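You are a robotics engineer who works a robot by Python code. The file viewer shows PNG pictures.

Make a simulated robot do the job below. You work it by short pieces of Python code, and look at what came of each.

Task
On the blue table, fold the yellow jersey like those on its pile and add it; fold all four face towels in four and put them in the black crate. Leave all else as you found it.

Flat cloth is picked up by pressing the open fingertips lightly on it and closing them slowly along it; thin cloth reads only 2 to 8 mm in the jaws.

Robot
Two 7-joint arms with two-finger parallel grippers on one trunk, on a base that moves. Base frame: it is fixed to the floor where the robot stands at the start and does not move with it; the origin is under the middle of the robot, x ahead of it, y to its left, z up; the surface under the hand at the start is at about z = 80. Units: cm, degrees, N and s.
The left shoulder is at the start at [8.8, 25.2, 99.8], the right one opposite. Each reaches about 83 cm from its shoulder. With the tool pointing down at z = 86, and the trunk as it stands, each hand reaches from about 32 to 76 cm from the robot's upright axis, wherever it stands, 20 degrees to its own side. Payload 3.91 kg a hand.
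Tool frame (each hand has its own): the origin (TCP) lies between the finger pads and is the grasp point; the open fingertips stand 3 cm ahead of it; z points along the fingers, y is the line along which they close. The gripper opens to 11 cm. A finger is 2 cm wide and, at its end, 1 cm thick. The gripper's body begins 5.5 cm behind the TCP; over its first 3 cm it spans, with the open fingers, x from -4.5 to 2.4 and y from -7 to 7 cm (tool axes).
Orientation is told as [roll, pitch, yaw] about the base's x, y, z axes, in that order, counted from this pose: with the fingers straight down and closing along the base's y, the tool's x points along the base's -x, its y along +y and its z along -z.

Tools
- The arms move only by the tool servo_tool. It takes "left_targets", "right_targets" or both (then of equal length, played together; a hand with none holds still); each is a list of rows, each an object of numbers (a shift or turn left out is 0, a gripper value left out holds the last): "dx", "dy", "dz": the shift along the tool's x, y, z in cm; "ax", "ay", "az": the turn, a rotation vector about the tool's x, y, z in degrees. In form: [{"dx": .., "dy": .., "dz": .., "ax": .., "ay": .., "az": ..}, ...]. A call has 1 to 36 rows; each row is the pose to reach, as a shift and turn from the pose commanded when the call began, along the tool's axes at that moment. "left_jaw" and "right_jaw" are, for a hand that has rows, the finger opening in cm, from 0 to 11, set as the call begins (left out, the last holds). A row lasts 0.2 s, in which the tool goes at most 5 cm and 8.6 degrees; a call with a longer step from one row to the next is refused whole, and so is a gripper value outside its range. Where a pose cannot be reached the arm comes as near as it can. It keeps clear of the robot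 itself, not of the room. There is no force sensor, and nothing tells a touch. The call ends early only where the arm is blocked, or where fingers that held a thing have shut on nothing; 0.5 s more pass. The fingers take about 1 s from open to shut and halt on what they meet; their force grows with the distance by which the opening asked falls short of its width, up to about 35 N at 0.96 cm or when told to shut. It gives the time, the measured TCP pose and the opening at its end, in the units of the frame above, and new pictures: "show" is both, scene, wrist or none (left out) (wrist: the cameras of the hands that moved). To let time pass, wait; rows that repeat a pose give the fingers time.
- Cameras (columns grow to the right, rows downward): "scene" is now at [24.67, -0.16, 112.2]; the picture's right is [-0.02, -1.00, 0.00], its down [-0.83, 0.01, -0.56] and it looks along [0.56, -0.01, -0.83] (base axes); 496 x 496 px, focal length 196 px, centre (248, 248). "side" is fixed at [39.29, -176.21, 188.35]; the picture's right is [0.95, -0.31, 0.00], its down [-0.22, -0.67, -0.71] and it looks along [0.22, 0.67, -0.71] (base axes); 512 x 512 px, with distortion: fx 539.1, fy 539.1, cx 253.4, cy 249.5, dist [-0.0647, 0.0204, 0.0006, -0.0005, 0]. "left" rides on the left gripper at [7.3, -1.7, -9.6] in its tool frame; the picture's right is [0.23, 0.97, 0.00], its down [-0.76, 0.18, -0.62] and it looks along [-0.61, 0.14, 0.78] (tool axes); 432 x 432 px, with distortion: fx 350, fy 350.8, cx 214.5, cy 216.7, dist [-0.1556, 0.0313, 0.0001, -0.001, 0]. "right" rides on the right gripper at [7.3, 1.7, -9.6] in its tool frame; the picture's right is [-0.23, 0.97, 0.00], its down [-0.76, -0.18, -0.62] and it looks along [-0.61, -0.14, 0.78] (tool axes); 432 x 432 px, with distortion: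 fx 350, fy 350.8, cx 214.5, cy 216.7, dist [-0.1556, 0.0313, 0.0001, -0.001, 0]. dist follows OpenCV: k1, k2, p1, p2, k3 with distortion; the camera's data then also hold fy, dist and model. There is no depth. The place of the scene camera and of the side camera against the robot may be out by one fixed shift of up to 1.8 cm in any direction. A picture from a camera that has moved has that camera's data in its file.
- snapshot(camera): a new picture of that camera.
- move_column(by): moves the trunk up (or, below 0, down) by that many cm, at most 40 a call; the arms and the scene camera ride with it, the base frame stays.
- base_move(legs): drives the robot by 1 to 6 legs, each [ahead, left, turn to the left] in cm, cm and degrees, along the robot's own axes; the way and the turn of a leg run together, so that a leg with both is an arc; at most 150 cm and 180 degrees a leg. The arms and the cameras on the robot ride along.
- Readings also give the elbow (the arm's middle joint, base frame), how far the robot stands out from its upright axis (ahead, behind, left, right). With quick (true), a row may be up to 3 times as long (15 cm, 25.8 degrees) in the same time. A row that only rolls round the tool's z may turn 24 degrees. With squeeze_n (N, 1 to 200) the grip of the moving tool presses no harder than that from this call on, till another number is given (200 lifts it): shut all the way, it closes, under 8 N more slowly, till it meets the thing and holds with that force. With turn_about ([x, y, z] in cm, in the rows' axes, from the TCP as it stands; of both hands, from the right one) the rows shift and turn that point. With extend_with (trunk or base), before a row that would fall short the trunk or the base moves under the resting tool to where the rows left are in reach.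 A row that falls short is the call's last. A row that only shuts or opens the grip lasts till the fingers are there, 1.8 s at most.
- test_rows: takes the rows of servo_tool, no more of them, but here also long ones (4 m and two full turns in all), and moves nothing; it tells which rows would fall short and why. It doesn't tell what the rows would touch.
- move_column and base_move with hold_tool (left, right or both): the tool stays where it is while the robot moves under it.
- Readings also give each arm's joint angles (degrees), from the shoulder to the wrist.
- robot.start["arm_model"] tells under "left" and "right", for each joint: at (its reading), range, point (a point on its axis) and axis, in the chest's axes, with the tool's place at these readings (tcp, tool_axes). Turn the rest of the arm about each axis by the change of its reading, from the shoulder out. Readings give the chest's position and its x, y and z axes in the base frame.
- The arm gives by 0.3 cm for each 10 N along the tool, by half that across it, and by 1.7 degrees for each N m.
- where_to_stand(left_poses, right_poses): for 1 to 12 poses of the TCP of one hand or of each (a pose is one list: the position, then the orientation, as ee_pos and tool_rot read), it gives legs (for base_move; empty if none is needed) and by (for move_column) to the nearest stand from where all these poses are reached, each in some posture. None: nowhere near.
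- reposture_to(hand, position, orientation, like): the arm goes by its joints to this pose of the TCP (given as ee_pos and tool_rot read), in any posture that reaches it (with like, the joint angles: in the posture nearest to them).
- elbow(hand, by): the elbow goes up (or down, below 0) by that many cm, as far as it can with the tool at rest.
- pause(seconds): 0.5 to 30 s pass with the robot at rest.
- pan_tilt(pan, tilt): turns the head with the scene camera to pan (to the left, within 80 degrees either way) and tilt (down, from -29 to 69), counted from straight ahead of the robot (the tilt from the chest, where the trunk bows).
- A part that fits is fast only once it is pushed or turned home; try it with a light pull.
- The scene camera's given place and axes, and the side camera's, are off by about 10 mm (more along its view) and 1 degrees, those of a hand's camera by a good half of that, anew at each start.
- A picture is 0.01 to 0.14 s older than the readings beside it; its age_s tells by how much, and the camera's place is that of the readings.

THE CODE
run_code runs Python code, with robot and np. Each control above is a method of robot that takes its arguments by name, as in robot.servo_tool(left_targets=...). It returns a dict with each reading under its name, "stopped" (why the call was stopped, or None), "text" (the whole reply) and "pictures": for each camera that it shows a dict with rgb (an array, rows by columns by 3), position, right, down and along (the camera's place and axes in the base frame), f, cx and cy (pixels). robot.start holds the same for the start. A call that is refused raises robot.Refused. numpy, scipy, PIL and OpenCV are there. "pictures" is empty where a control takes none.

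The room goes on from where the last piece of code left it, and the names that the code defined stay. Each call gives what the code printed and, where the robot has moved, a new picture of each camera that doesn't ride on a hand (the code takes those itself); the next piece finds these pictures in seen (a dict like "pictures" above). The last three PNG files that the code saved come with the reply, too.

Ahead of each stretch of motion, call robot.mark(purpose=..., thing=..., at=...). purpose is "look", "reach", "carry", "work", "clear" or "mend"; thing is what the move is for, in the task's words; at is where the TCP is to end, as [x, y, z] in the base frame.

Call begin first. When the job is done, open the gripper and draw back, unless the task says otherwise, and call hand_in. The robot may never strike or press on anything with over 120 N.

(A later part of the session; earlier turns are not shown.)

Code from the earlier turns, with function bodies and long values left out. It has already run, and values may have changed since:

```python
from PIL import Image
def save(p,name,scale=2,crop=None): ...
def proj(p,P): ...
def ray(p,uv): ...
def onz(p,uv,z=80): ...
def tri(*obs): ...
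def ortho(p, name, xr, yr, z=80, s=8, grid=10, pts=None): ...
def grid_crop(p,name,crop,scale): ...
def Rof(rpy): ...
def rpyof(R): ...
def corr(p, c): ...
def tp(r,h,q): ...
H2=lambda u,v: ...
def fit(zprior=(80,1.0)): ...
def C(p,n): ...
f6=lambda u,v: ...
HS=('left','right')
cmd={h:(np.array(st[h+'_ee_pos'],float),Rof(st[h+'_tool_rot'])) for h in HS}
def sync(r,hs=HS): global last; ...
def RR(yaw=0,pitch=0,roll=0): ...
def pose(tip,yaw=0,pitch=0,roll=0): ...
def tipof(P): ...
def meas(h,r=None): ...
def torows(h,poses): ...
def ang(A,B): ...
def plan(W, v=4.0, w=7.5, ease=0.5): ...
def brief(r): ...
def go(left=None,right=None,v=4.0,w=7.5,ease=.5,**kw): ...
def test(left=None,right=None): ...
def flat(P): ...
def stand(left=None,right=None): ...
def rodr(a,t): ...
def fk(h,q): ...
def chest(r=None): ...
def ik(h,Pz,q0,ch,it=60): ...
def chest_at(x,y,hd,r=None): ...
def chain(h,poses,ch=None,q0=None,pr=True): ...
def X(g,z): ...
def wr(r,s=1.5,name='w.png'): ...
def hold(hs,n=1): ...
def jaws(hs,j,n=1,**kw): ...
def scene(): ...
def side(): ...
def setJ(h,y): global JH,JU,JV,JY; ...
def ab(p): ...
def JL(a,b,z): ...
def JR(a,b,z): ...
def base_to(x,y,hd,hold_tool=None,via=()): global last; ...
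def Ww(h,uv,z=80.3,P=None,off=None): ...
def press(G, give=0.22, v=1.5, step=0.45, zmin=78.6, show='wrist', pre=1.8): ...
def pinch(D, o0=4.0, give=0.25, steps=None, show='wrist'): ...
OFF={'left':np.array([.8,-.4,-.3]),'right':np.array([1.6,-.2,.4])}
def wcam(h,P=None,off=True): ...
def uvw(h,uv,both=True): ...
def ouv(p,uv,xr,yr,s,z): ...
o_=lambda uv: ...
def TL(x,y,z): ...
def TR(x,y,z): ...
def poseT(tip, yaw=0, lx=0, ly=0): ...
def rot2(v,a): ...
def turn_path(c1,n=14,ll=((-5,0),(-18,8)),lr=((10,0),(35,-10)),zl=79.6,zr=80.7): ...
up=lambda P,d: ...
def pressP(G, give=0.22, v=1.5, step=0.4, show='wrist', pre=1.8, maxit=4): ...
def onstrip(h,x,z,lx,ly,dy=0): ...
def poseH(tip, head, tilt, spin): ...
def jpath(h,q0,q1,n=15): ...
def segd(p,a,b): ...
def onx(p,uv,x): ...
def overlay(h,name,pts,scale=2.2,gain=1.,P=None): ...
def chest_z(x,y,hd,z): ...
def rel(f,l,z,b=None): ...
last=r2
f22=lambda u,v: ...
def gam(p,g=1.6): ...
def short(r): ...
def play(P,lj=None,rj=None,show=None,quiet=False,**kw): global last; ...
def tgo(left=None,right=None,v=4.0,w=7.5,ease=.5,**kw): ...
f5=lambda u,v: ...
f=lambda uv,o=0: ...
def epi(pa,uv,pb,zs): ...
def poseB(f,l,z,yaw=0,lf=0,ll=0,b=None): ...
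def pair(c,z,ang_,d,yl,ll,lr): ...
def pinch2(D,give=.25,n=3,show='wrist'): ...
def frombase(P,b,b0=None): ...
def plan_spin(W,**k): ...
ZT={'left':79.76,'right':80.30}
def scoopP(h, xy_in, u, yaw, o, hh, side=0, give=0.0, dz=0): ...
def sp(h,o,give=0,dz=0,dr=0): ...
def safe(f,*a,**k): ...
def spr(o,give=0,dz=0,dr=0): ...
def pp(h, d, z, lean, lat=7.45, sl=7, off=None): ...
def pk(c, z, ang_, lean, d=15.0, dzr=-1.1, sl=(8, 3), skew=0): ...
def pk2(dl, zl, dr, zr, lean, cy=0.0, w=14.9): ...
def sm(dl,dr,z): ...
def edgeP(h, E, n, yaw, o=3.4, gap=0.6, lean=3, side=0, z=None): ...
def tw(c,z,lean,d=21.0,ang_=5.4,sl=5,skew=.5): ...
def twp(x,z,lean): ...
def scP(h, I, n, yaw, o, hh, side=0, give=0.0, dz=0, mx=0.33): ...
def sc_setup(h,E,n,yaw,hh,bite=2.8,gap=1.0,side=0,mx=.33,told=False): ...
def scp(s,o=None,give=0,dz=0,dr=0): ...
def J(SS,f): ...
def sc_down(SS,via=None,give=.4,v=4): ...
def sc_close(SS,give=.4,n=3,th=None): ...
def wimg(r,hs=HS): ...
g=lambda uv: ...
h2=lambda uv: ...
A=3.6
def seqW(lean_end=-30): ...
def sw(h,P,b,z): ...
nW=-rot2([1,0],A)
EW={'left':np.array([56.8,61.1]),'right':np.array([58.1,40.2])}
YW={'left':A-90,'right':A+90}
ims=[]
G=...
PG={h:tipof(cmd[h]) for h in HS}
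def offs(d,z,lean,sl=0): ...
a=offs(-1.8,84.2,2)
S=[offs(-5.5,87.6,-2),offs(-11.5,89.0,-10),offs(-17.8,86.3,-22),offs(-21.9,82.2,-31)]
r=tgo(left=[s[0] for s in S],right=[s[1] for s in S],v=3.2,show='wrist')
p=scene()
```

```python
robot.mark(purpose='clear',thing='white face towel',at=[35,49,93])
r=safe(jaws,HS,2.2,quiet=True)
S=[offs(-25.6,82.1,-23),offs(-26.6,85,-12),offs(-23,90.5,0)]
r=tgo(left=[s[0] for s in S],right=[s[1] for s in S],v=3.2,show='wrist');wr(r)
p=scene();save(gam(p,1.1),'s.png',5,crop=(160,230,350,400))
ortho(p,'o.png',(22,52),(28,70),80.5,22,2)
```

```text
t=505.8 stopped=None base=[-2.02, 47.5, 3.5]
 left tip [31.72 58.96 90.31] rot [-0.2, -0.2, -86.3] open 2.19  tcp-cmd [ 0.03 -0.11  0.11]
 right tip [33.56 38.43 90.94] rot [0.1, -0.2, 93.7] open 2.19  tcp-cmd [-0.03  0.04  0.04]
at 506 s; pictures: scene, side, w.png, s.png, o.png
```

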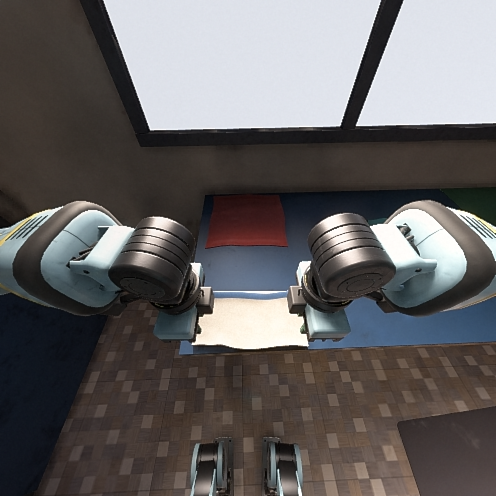

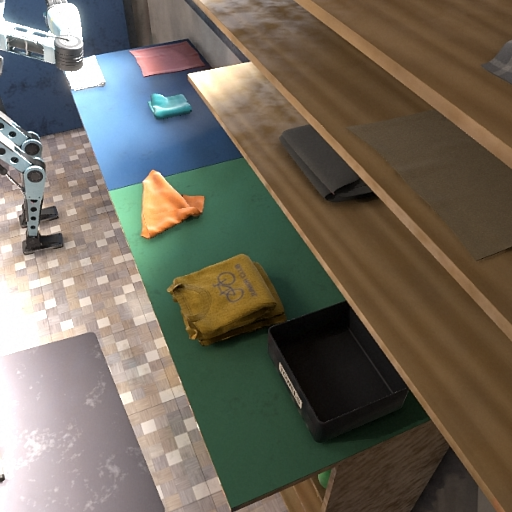

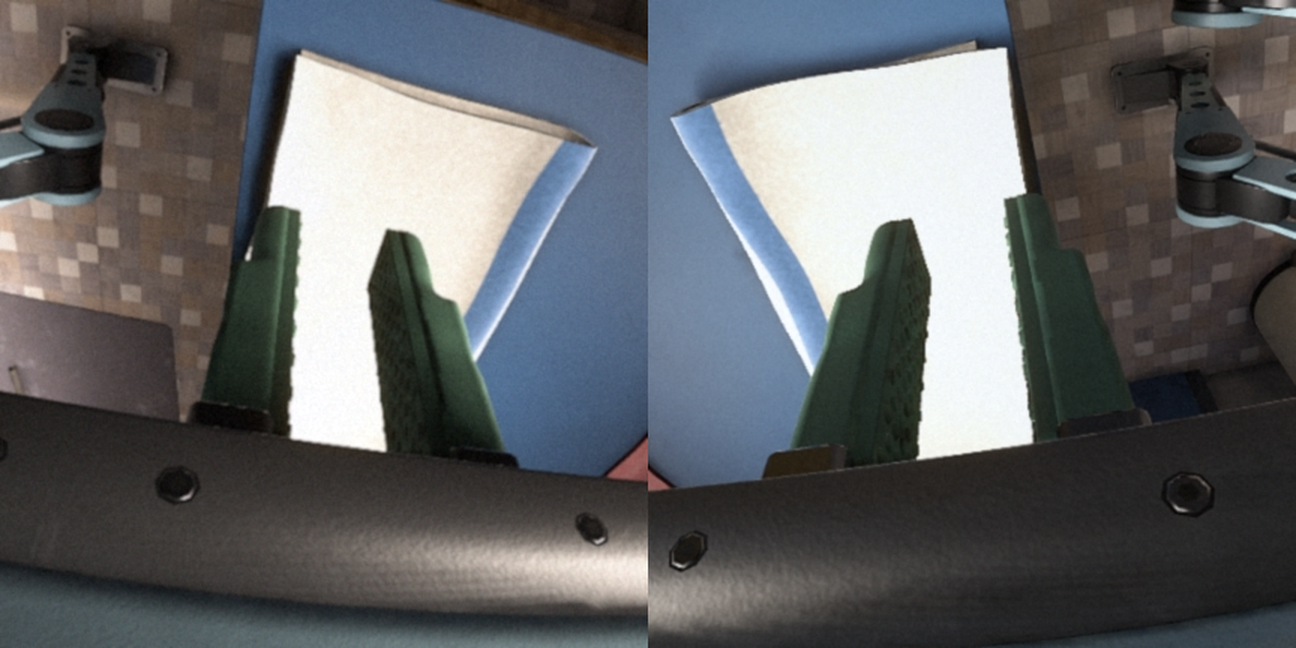

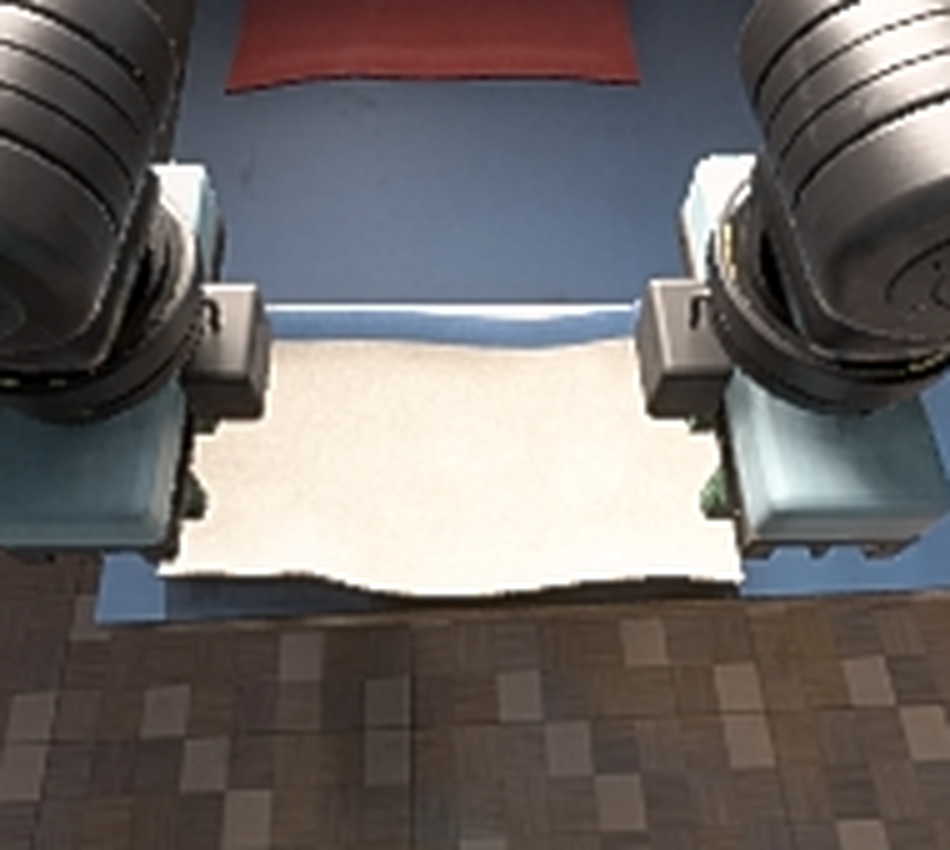

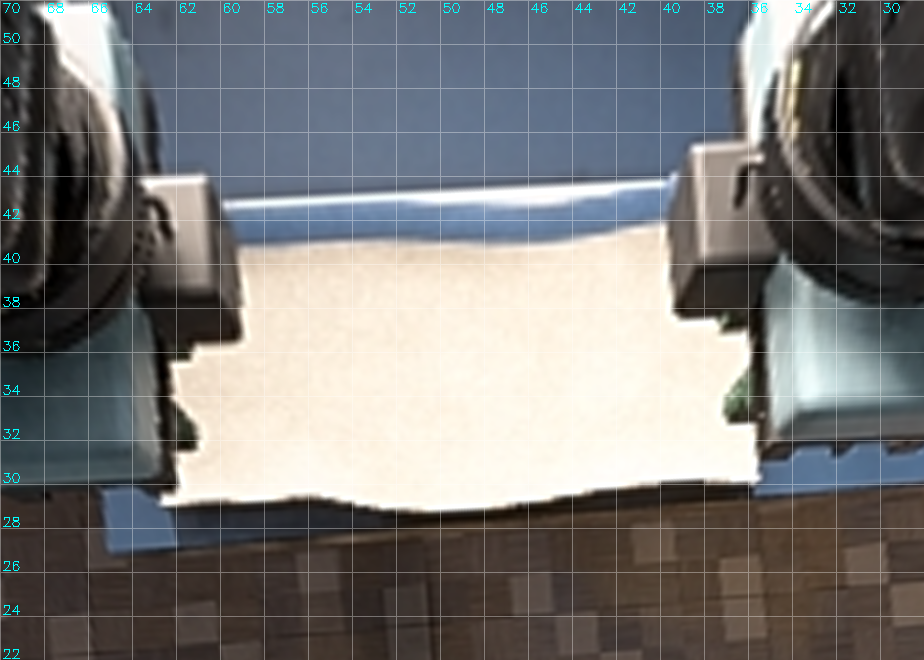

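```python
ims=[]
for h,yr in (('left',(54,68)),('right',(30,44))):
    q=wcam(h,r['pictures']);ortho(q,'a.png',(26,46),yr,80.5,40,1);ims.append(np.array(Image.open('a.png')))
save(np.hstack(ims),'o.png',1)
wv=rot2([0,1],A)
def fold2(E,bite=3.8,L=27.3,yaw=A,h='right',sg=-1,lx=0):
    # E: true point on the gripped end; sg: fold direction along +y or -y
    T=np.array(E)+OFF[h][:2];z0=OFF[h][2]
    P=lambda d,z,l:poseT(X(T+sg*wv*d,z+z0),yaw,*(sg*wv*l+lx*rot2([1,0],A)))
    return P
P=fold2((36.2,62.6))
Wr=[P(2.2,88,0),P(2.2,80.5,0),P(5.5,84.5,0),P(13.6,88,10),P(20,85.5,22),P(24,82.6,30),P(28,82.8,22)]
Wl=[poseT((44,76,95),A-90,0,8)]*len(Wr)
print(test(left=Wl,right=Wr))
print(last['left_joint angles'],last['right_joint angles'])
```

```text
every row is in reach
[99.4, 31.3, -81.5, 129.7, 80.3, -98.3, 7.0] [98.3, 35.0, -78.8, 130.7, 80.9, -99.7, 3.4]
at 506 s; pictures: scene, side, a.png, o.png
```

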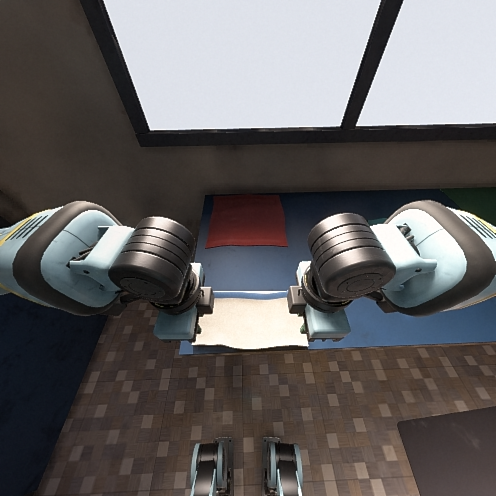

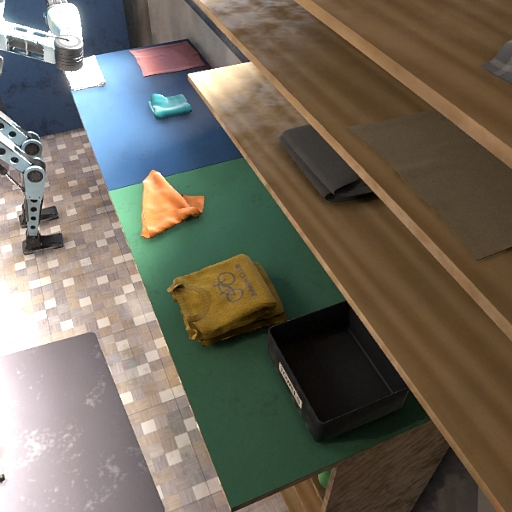

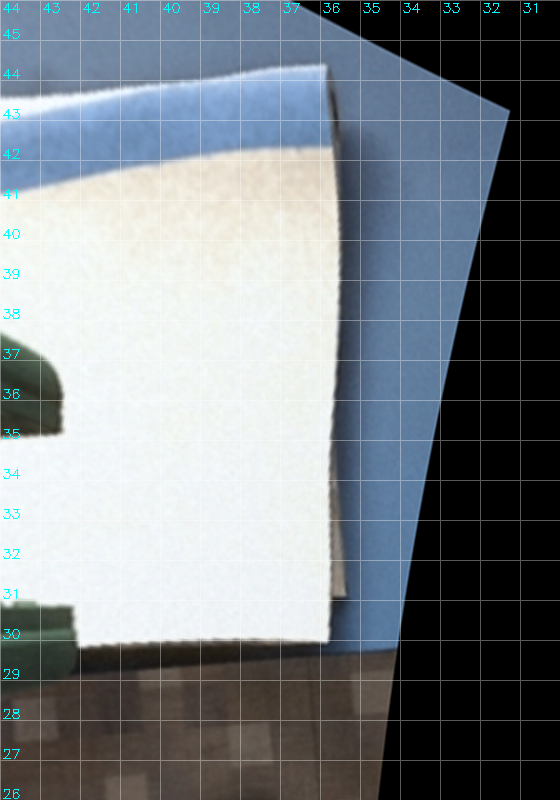

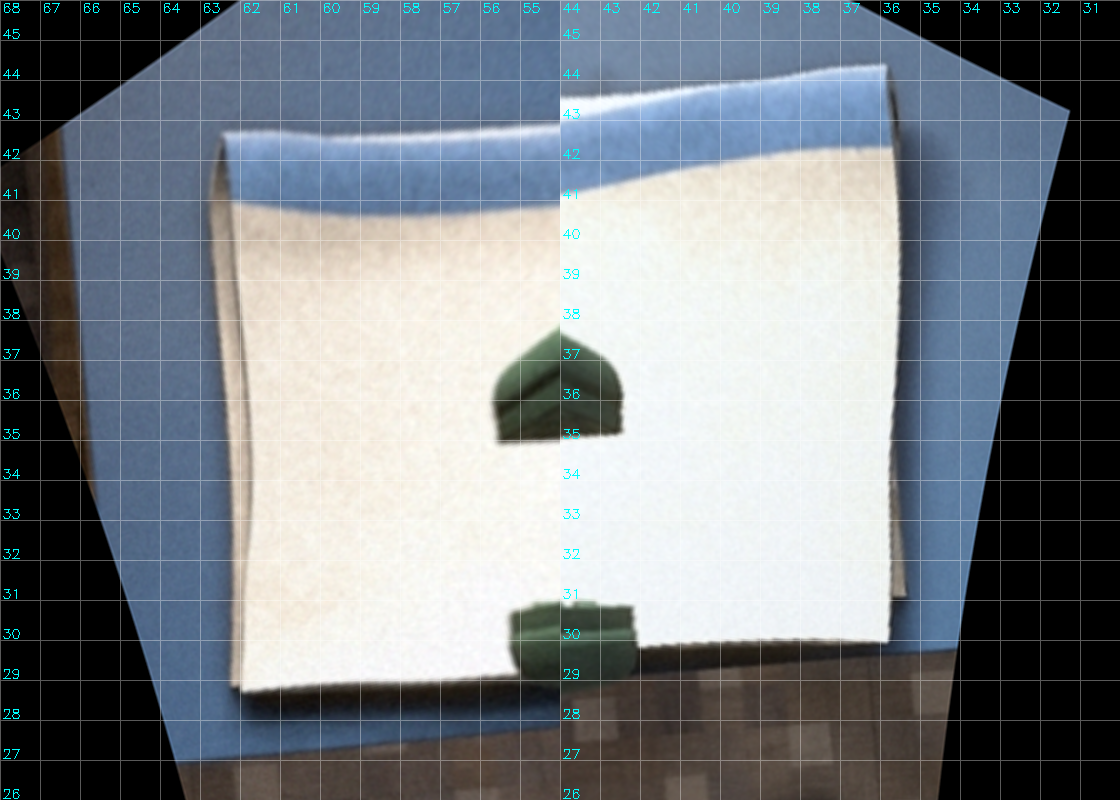

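```python
P=fold2((36.0,61.9))
robot.mark(purpose='reach',thing='white face towel',at=list(map(float,P(2.2,80.5,0)[0])))
r=tgo(left=[poseT((39,72,94),A-90,0,6),poseT((45,78,95),A-90,0,8),poseT((46,78,95),A-90,0,8)],right=[poseT((36,48,90.5),A+35,0,0),P(2.6,87,0),P(2.2,83,0)],v=4,w=8,lj=3.4,rj=3.3,show='wrist')
q=wcam('right',r['pictures'],off=False);c=tipof(P(2.2,80.5,0))
ortho(q,'o.png',(28,46),(53,67),ZT['right']+.5,45,1,pts=[c[:2]+wv*1.65,c[:2]-wv*1.65])
```

```text
t=509.3 stopped=None base=[-2.01, 47.5, 3.5]
 left tip [46.01 77.99 95.04] rot [-0.3, -7.8, -86.5] open 3.39  tcp-cmd [ 0.   -0.02  0.04]
 right tip [37.68 59.54 83.4 ] rot [-0.1, 0.3, 3.5] open 3.29  tcp-cmd [-0.04  0.05  0.  ]
at 509 s; pictures: scene, side, o.png
```

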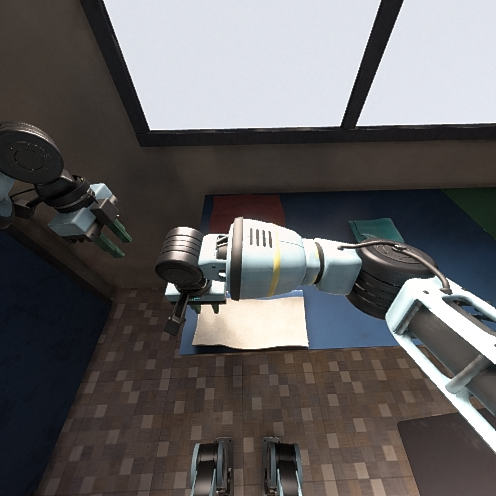

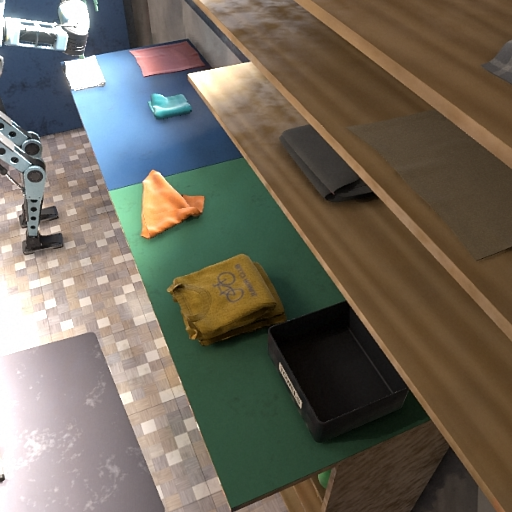

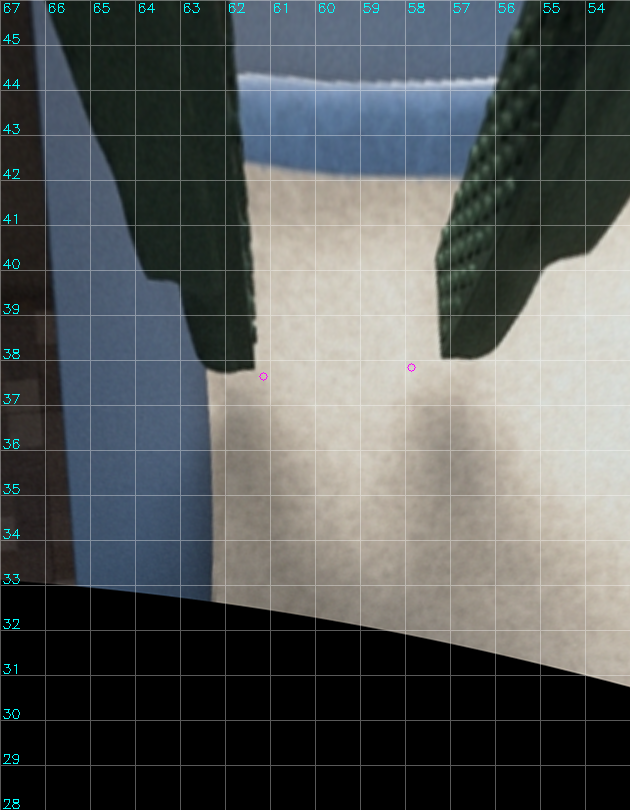

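```python
P=fold2((35.95,62.6))
Gr=P(2.2,80.4,-1.5)
r=pressP({'right':Gr},give=.3,pre=1.0)
r=pinch2({'right':-wv*1.35},give=.3)
robot.mark(purpose='work',thing='white face towel',at=list(map(float,P(5.5,84.3,0)[0])))
r=tgo(right=P(5.3,84.3,0),v=2.5,show='wrist')
save(gam(r['pictures']['right'],1.1),'w.png',2)
p=scene();save(gam(p,1.1),'s.png',5,crop=(160,230,350,400))
```

```text
t=510.3 stopped=None base=[-2.01, 47.5, 3.5]
 left tip [45.98 77.99 95.03] rot [-0.3, -7.8, -86.5] open 3.39  tcp-cmd [-0.03 -0.02  0.03]
 right tip [37.63 60.29 80.89] rot [-1.1, 0.1, 3.4] open 3.27  tcp-cmd [-0.05  0.07  0.39]
t=512.4 stopped=None base=[-2.01, 47.5, 3.5]
 left tip [45.98 78.01 95.04] rot [-0.3, -7.8, -86.5] open 3.39  tcp-cmd [-0.03  0.    0.04]
 right tip [37.7  59.09 80.95] rot [-1.1, 0.2, 3.9] open 0.43  tcp-cmd [-0.06  0.21  0.36]
t=513.1 stopped=None base=[-2.01, 47.5, 3.5]
 left tip [46.   78.01 95.04] rot [-0.3, -7.8, -86.5] open 3.39  tcp-cmd [-0.01  0.    0.04]
 right tip [37.79 57.16 84.76] rot [-0.2, 0.1, 3.5] open 0.42  tcp-cmd [-0.09  0.06  0.06]
at 513 s; pictures: scene, side, w.png, s.png
```

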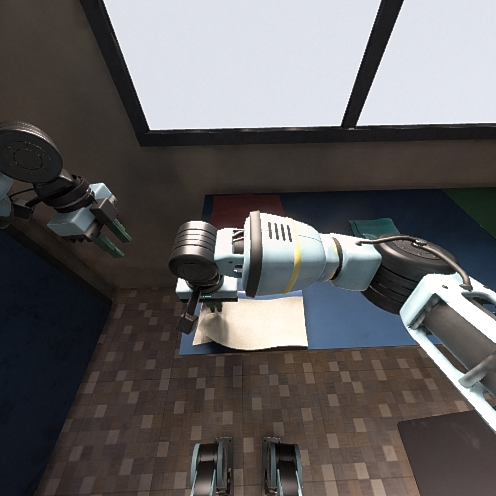

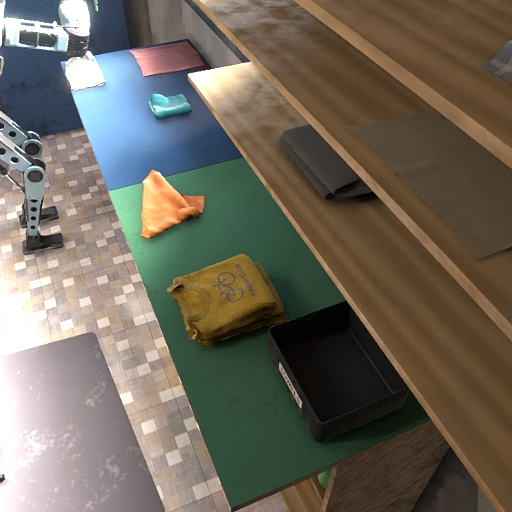

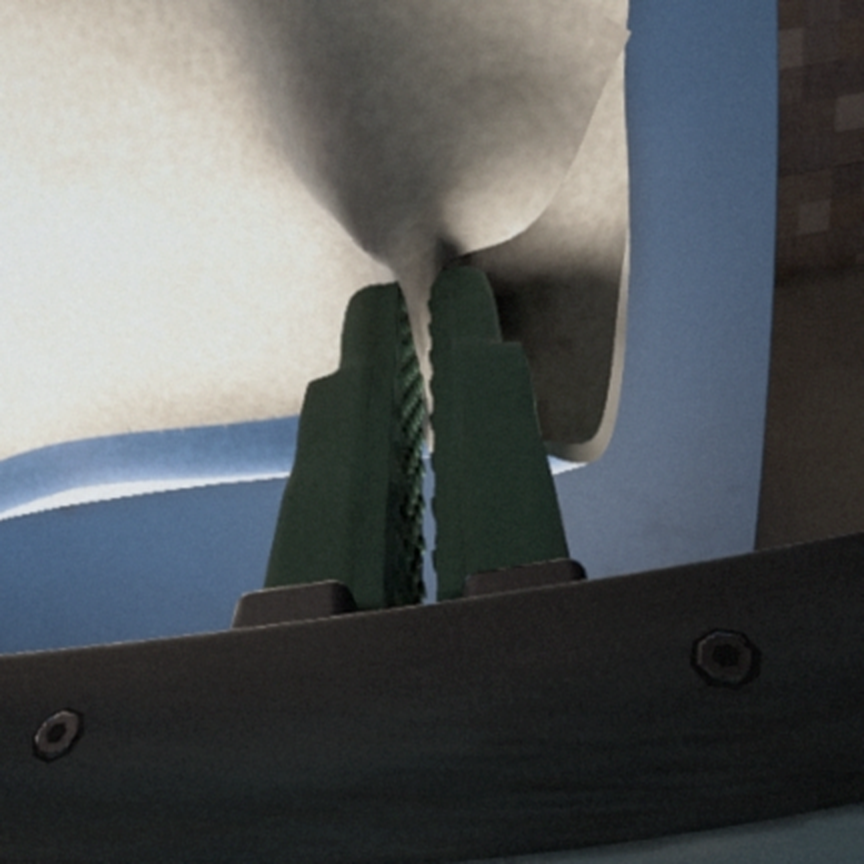

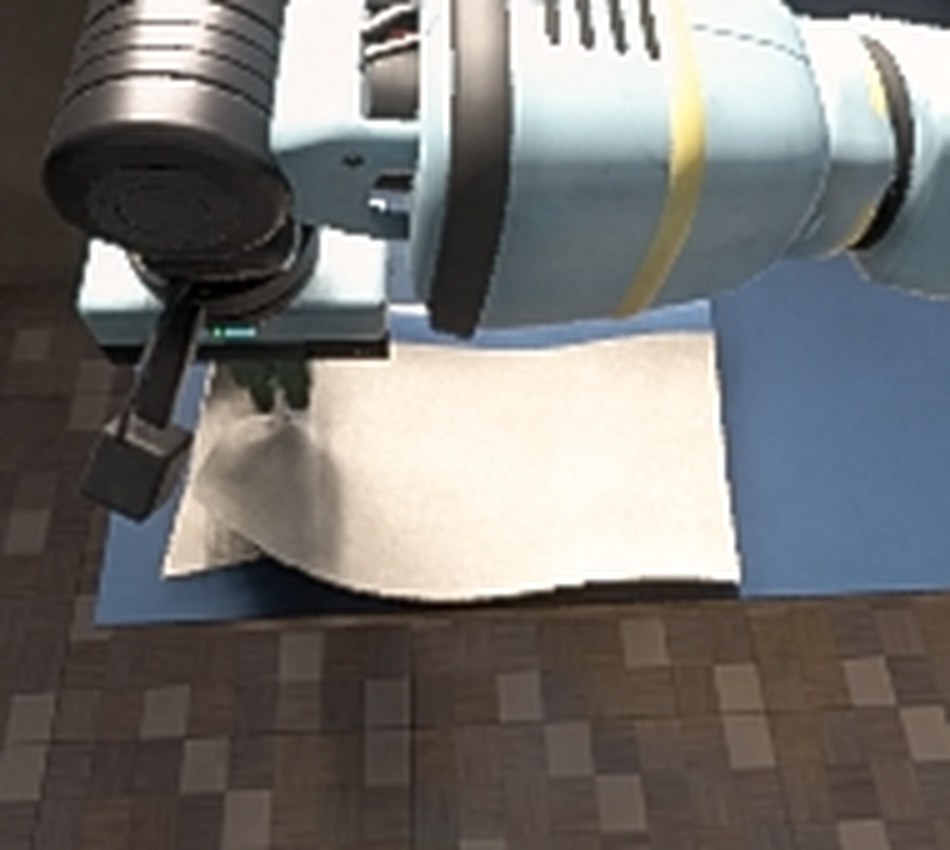

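```python
robot.mark(purpose='mend',thing='white face towel',at=[37.6,61,83.5])
r=tgo(right=P(3.4,81.5,0),v=2.5,quiet=True)
s=sc_setup('right',(37.6,62.6),-wv,A,.66,bite=3.4,gap=1.0,told=True)
r=safe(play,plan({'right':[P(2.8,82.0,0),scp(s,dz=2.2)]},v=.7),rj=s['o'],show='wrist')
q=wcam('right',r['pictures'],off=False)
ortho(q,'o.png',(30,46),(53,67),ZT['right']+.5,45,1,pts=[s['I'],s['I']+wv*4.4])
save(gam(r['pictures']['right'],1.1),'w.png',1.5)
p=scene();save(gam(p,1.1),'s.png',5,crop=(160,230,350,400))
```

```text
t=515.7 stopped=None base=[-2.01, 47.5, 3.5]
 left tip [46.01 78.   95.02] rot [-0.3, -7.8, -86.5] open 3.39  tcp-cmd [ 0.   -0.01  0.02]
 right tip [37.56 61.39 83.07] rot [-6.8, 0.2, 3.4] open 4.42  tcp-cmd [-0.1 -0.   0.1]
at 516 s; pictures: scene, side, o.png, w.png, s.png
```

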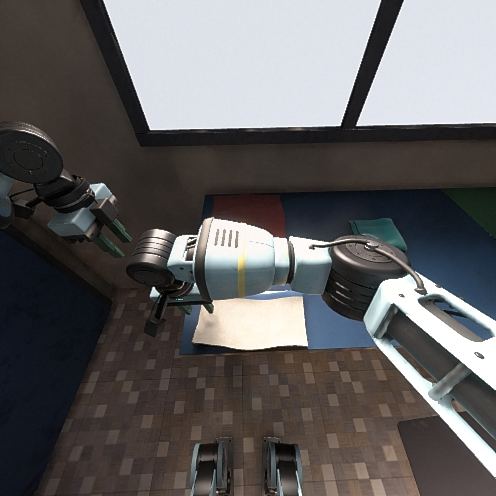

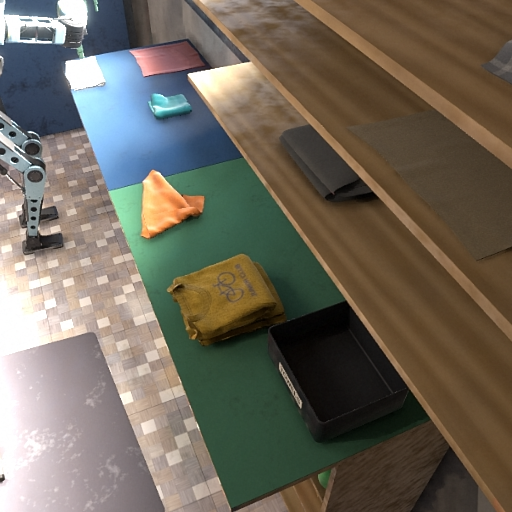

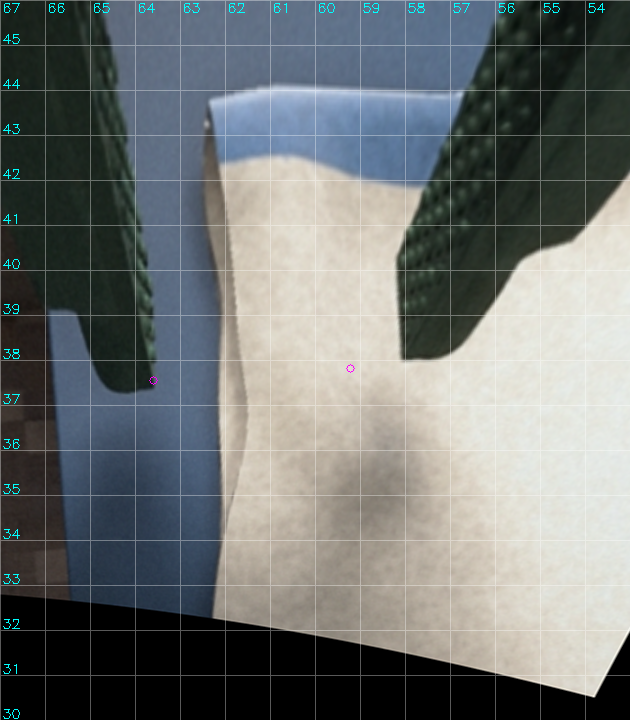

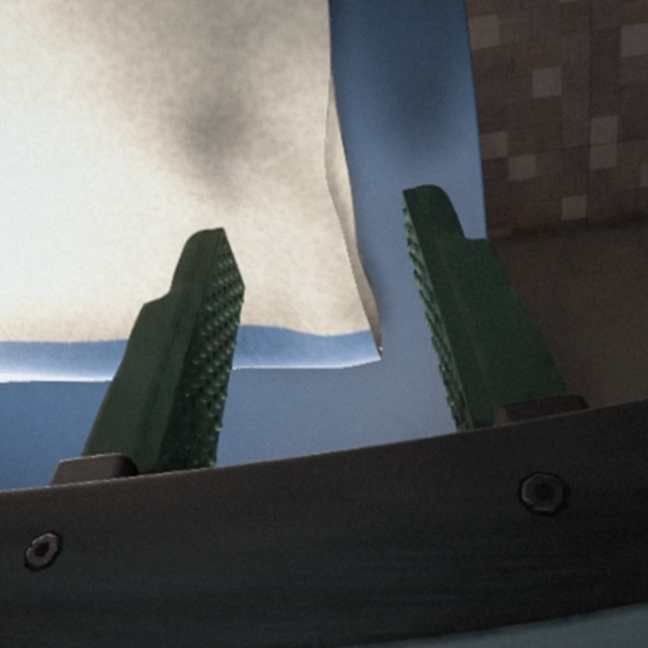

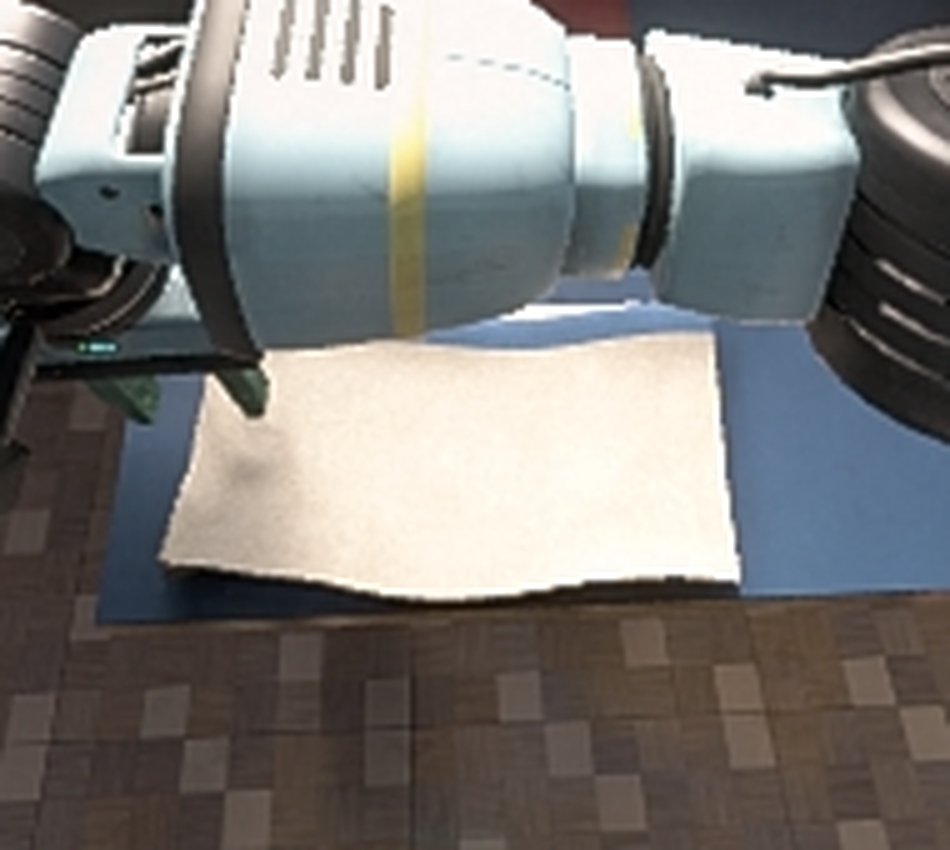

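```python
s=sc_setup('right',(37.8,62.1),-wv,A,.62,bite=3.4,gap=1.0,told=True)
r=play(plan({'right':[scp(s,give=.4)]},v=1.2),show='wrist');a=wimg(r)
r=sc_close([s]);b_=wimg(r)
t0=tipof(cmd['right'])
robot.mark(purpose='work',thing='white face towel',at=[38,57,88])
r=go(right=poseT(X(t0[:2]-1.5*wv,85),A,0,6),v=2.5,show='wrist')
save(gam(np.hstack([a,b_,wimg(r)]),1.1),'w.png',1.2)
p=scene();save(gam(p,1.1),'s.png',5,crop=(160,230,350,400))
```

```text
t=516.6 stopped=None base=[-2.01, 47.51, 3.5]
 left tip [45.98 78.01 95.06] rot [-0.2, -7.8, -86.5] open 3.39  tcp-cmd [-0.03  0.    0.06]
 right tip [37.8  61.02 80.69] rot [-6.6, 0.1, 3.4] open 4.41  tcp-cmd [-0.07  0.13  0.34]
t=518.9 stopped=None base=[-2.01, 47.5, 3.5]
 left tip [46.   78.   95.03] rot [-0.3, -7.8, -86.5] open 3.39  tcp-cmd [-0.01 -0.01  0.03]
 right tip [37.85 59.55 80.71] rot [-18.9, 0.1, 3.7] open 0.70  tcp-cmd [-0.12  0.16  0.22]
t=520.0 stopped=None base=[-2.01, 47.5, 3.5]
 left tip [46.   78.02 95.03] rot [-0.3, -7.8, -86.4] open 3.39  tcp-cmd [-0.01  0.01  0.03]
 right tip [38.05 57.97 85.12] rot [-6.2, 0.4, 3.4] open 0.68  tcp-cmd [-0.02  0.1   0.12]
at 520 s; pictures: scene, side, w.png, s.png
```

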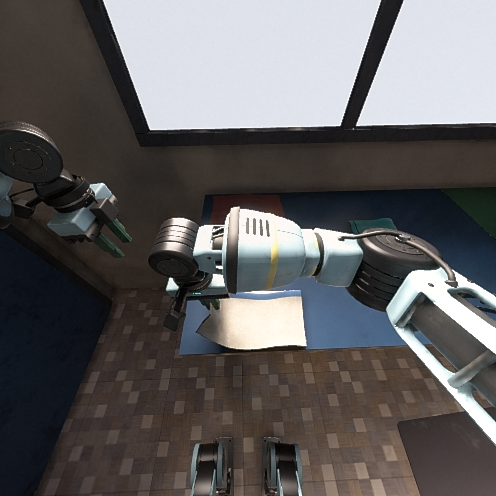

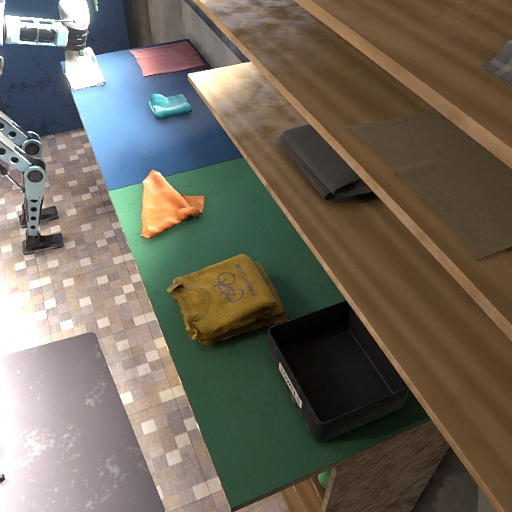

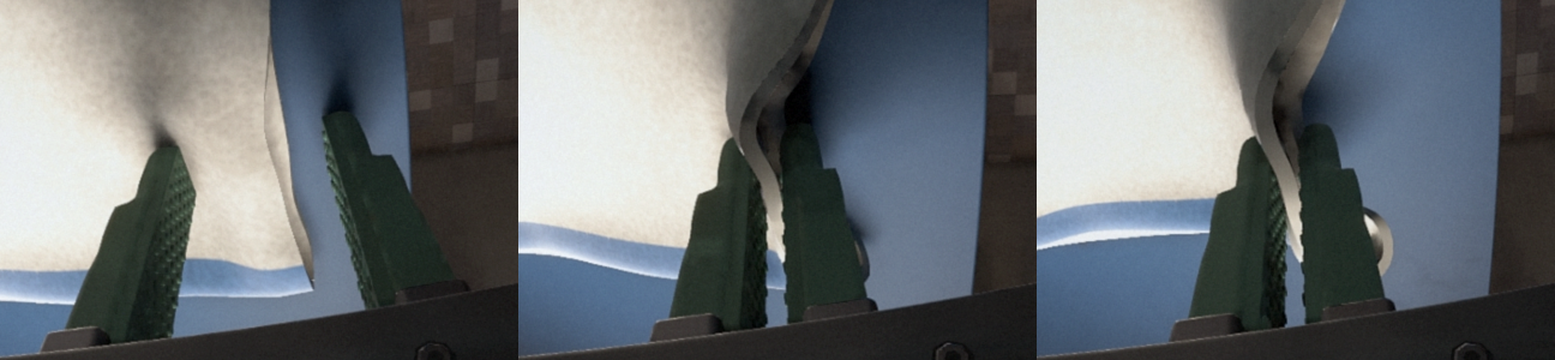

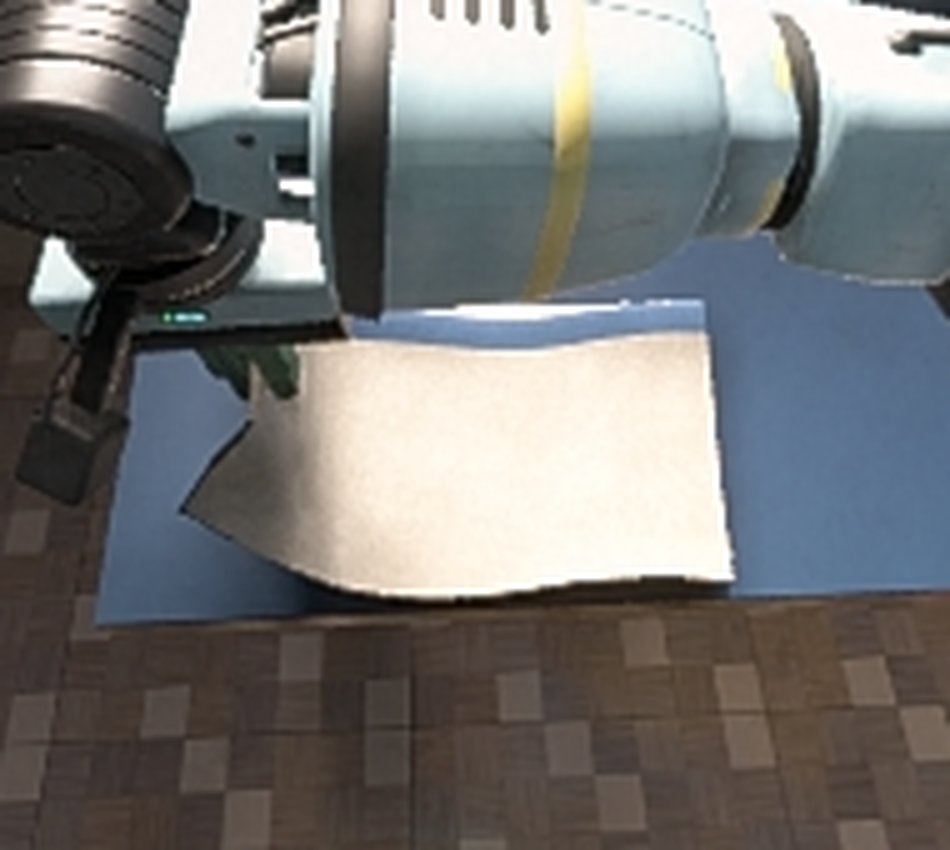

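```python
def PW(y,z,l): return poseT((39.35-(y-38.3)*np.tan(np.radians(3.9)),y,z),A,*(-wv*l))
robot.mark(purpose='work',thing='white face towel',at=list(map(float,PW(38.4,83,30)[0])))
r=tgo(right=[PW(54.3,88.2,2),PW(48.5,89.2,12),PW(42.5,86.8,23),PW(38.4,83.0,32)],v=3,show='wrist')
save(gam(r['pictures']['right'],1.1),'w.png',1.5)
p=scene();save(gam(p,1.1),'s.png',6,crop=(200,250,350,380))
```

```text
t=522.6 stopped=None base=[-2.01, 47.5, 3.5]
 left tip [46.01 77.98 95.05] rot [-0.3, -7.8, -86.5] open 3.39  tcp-cmd [ 0.   -0.03  0.05]
 right tip [39.32 38.42 83.04] rot [32.0, 0.1, 3.7] open 0.68  tcp-cmd [-0.01  0.02  0.04]
at 523 s; pictures: scene, side, w.png, s.png
```

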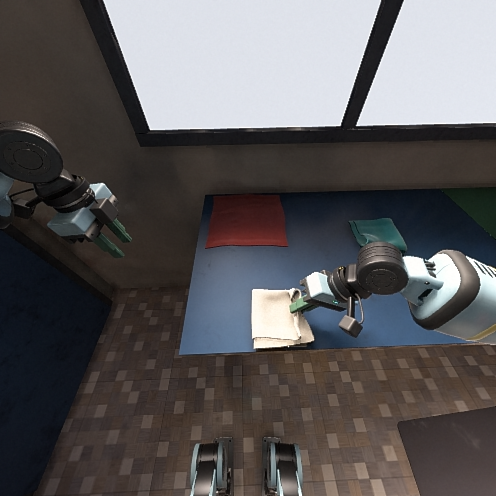

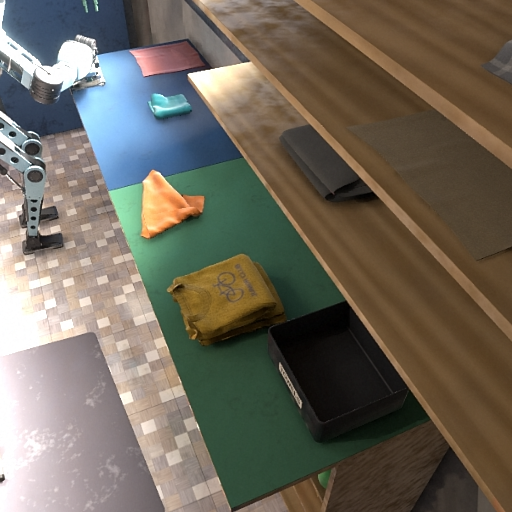

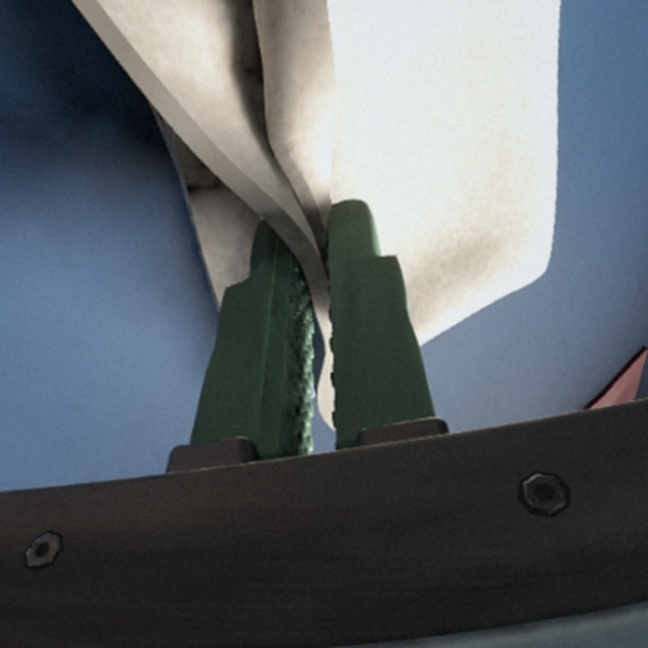

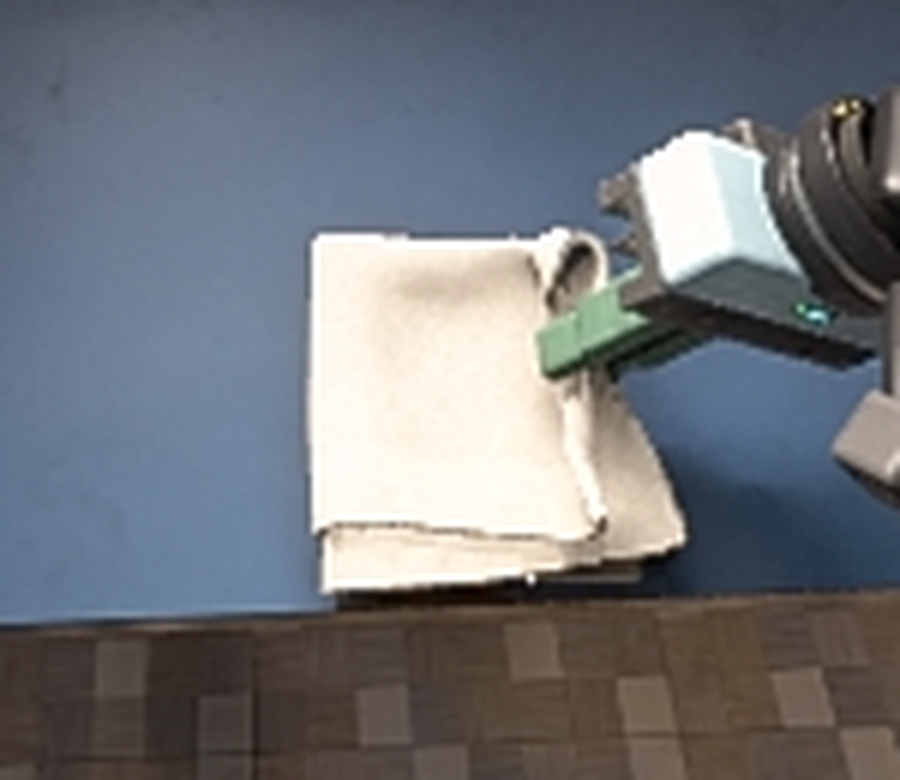

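```python
robot.mark(purpose='clear',thing='white face towel',at=[48,37,95])
r=safe(jaws,['right'],2.4,quiet=True)
WR=[PW(34.6,83.1,27),PW(32.5,86,15),poseT((44,34,91),A+40,0,-5),poseT((48,39.5,92),A+90,-2,0)]
WL=[cmd['left'],cmd['left'],poseT((46,70,93.5),A-90,0,4),poseT((46,61.5,91.5),A-90,-2,0)]
r=tgo(left=WL,right=WR,v=3.5,w=8,show='wrist')
wr(r)
p=scene();save(gam(p,1.1),'s.png',6,crop=(200,250,350,380))
ortho(p,'o.png',(24,90),(28,72),80.2,14,5)
```

```text
t=527.2 stopped=None base=[-2.01, 47.5, 3.5]
 left tip [46.   61.44 91.51] rot [2.2, -0.1, -86.4] open 3.39  tcp-cmd [-0.02 -0.06  0.01]
 right tip [48.03 39.57 91.97] rot [-1.7, 0.2, 93.6] open 2.37  tcp-cmd [ 0.04  0.07 -0.03]
at 527 s; pictures: scene, side, w.png, s.png, o.png
```

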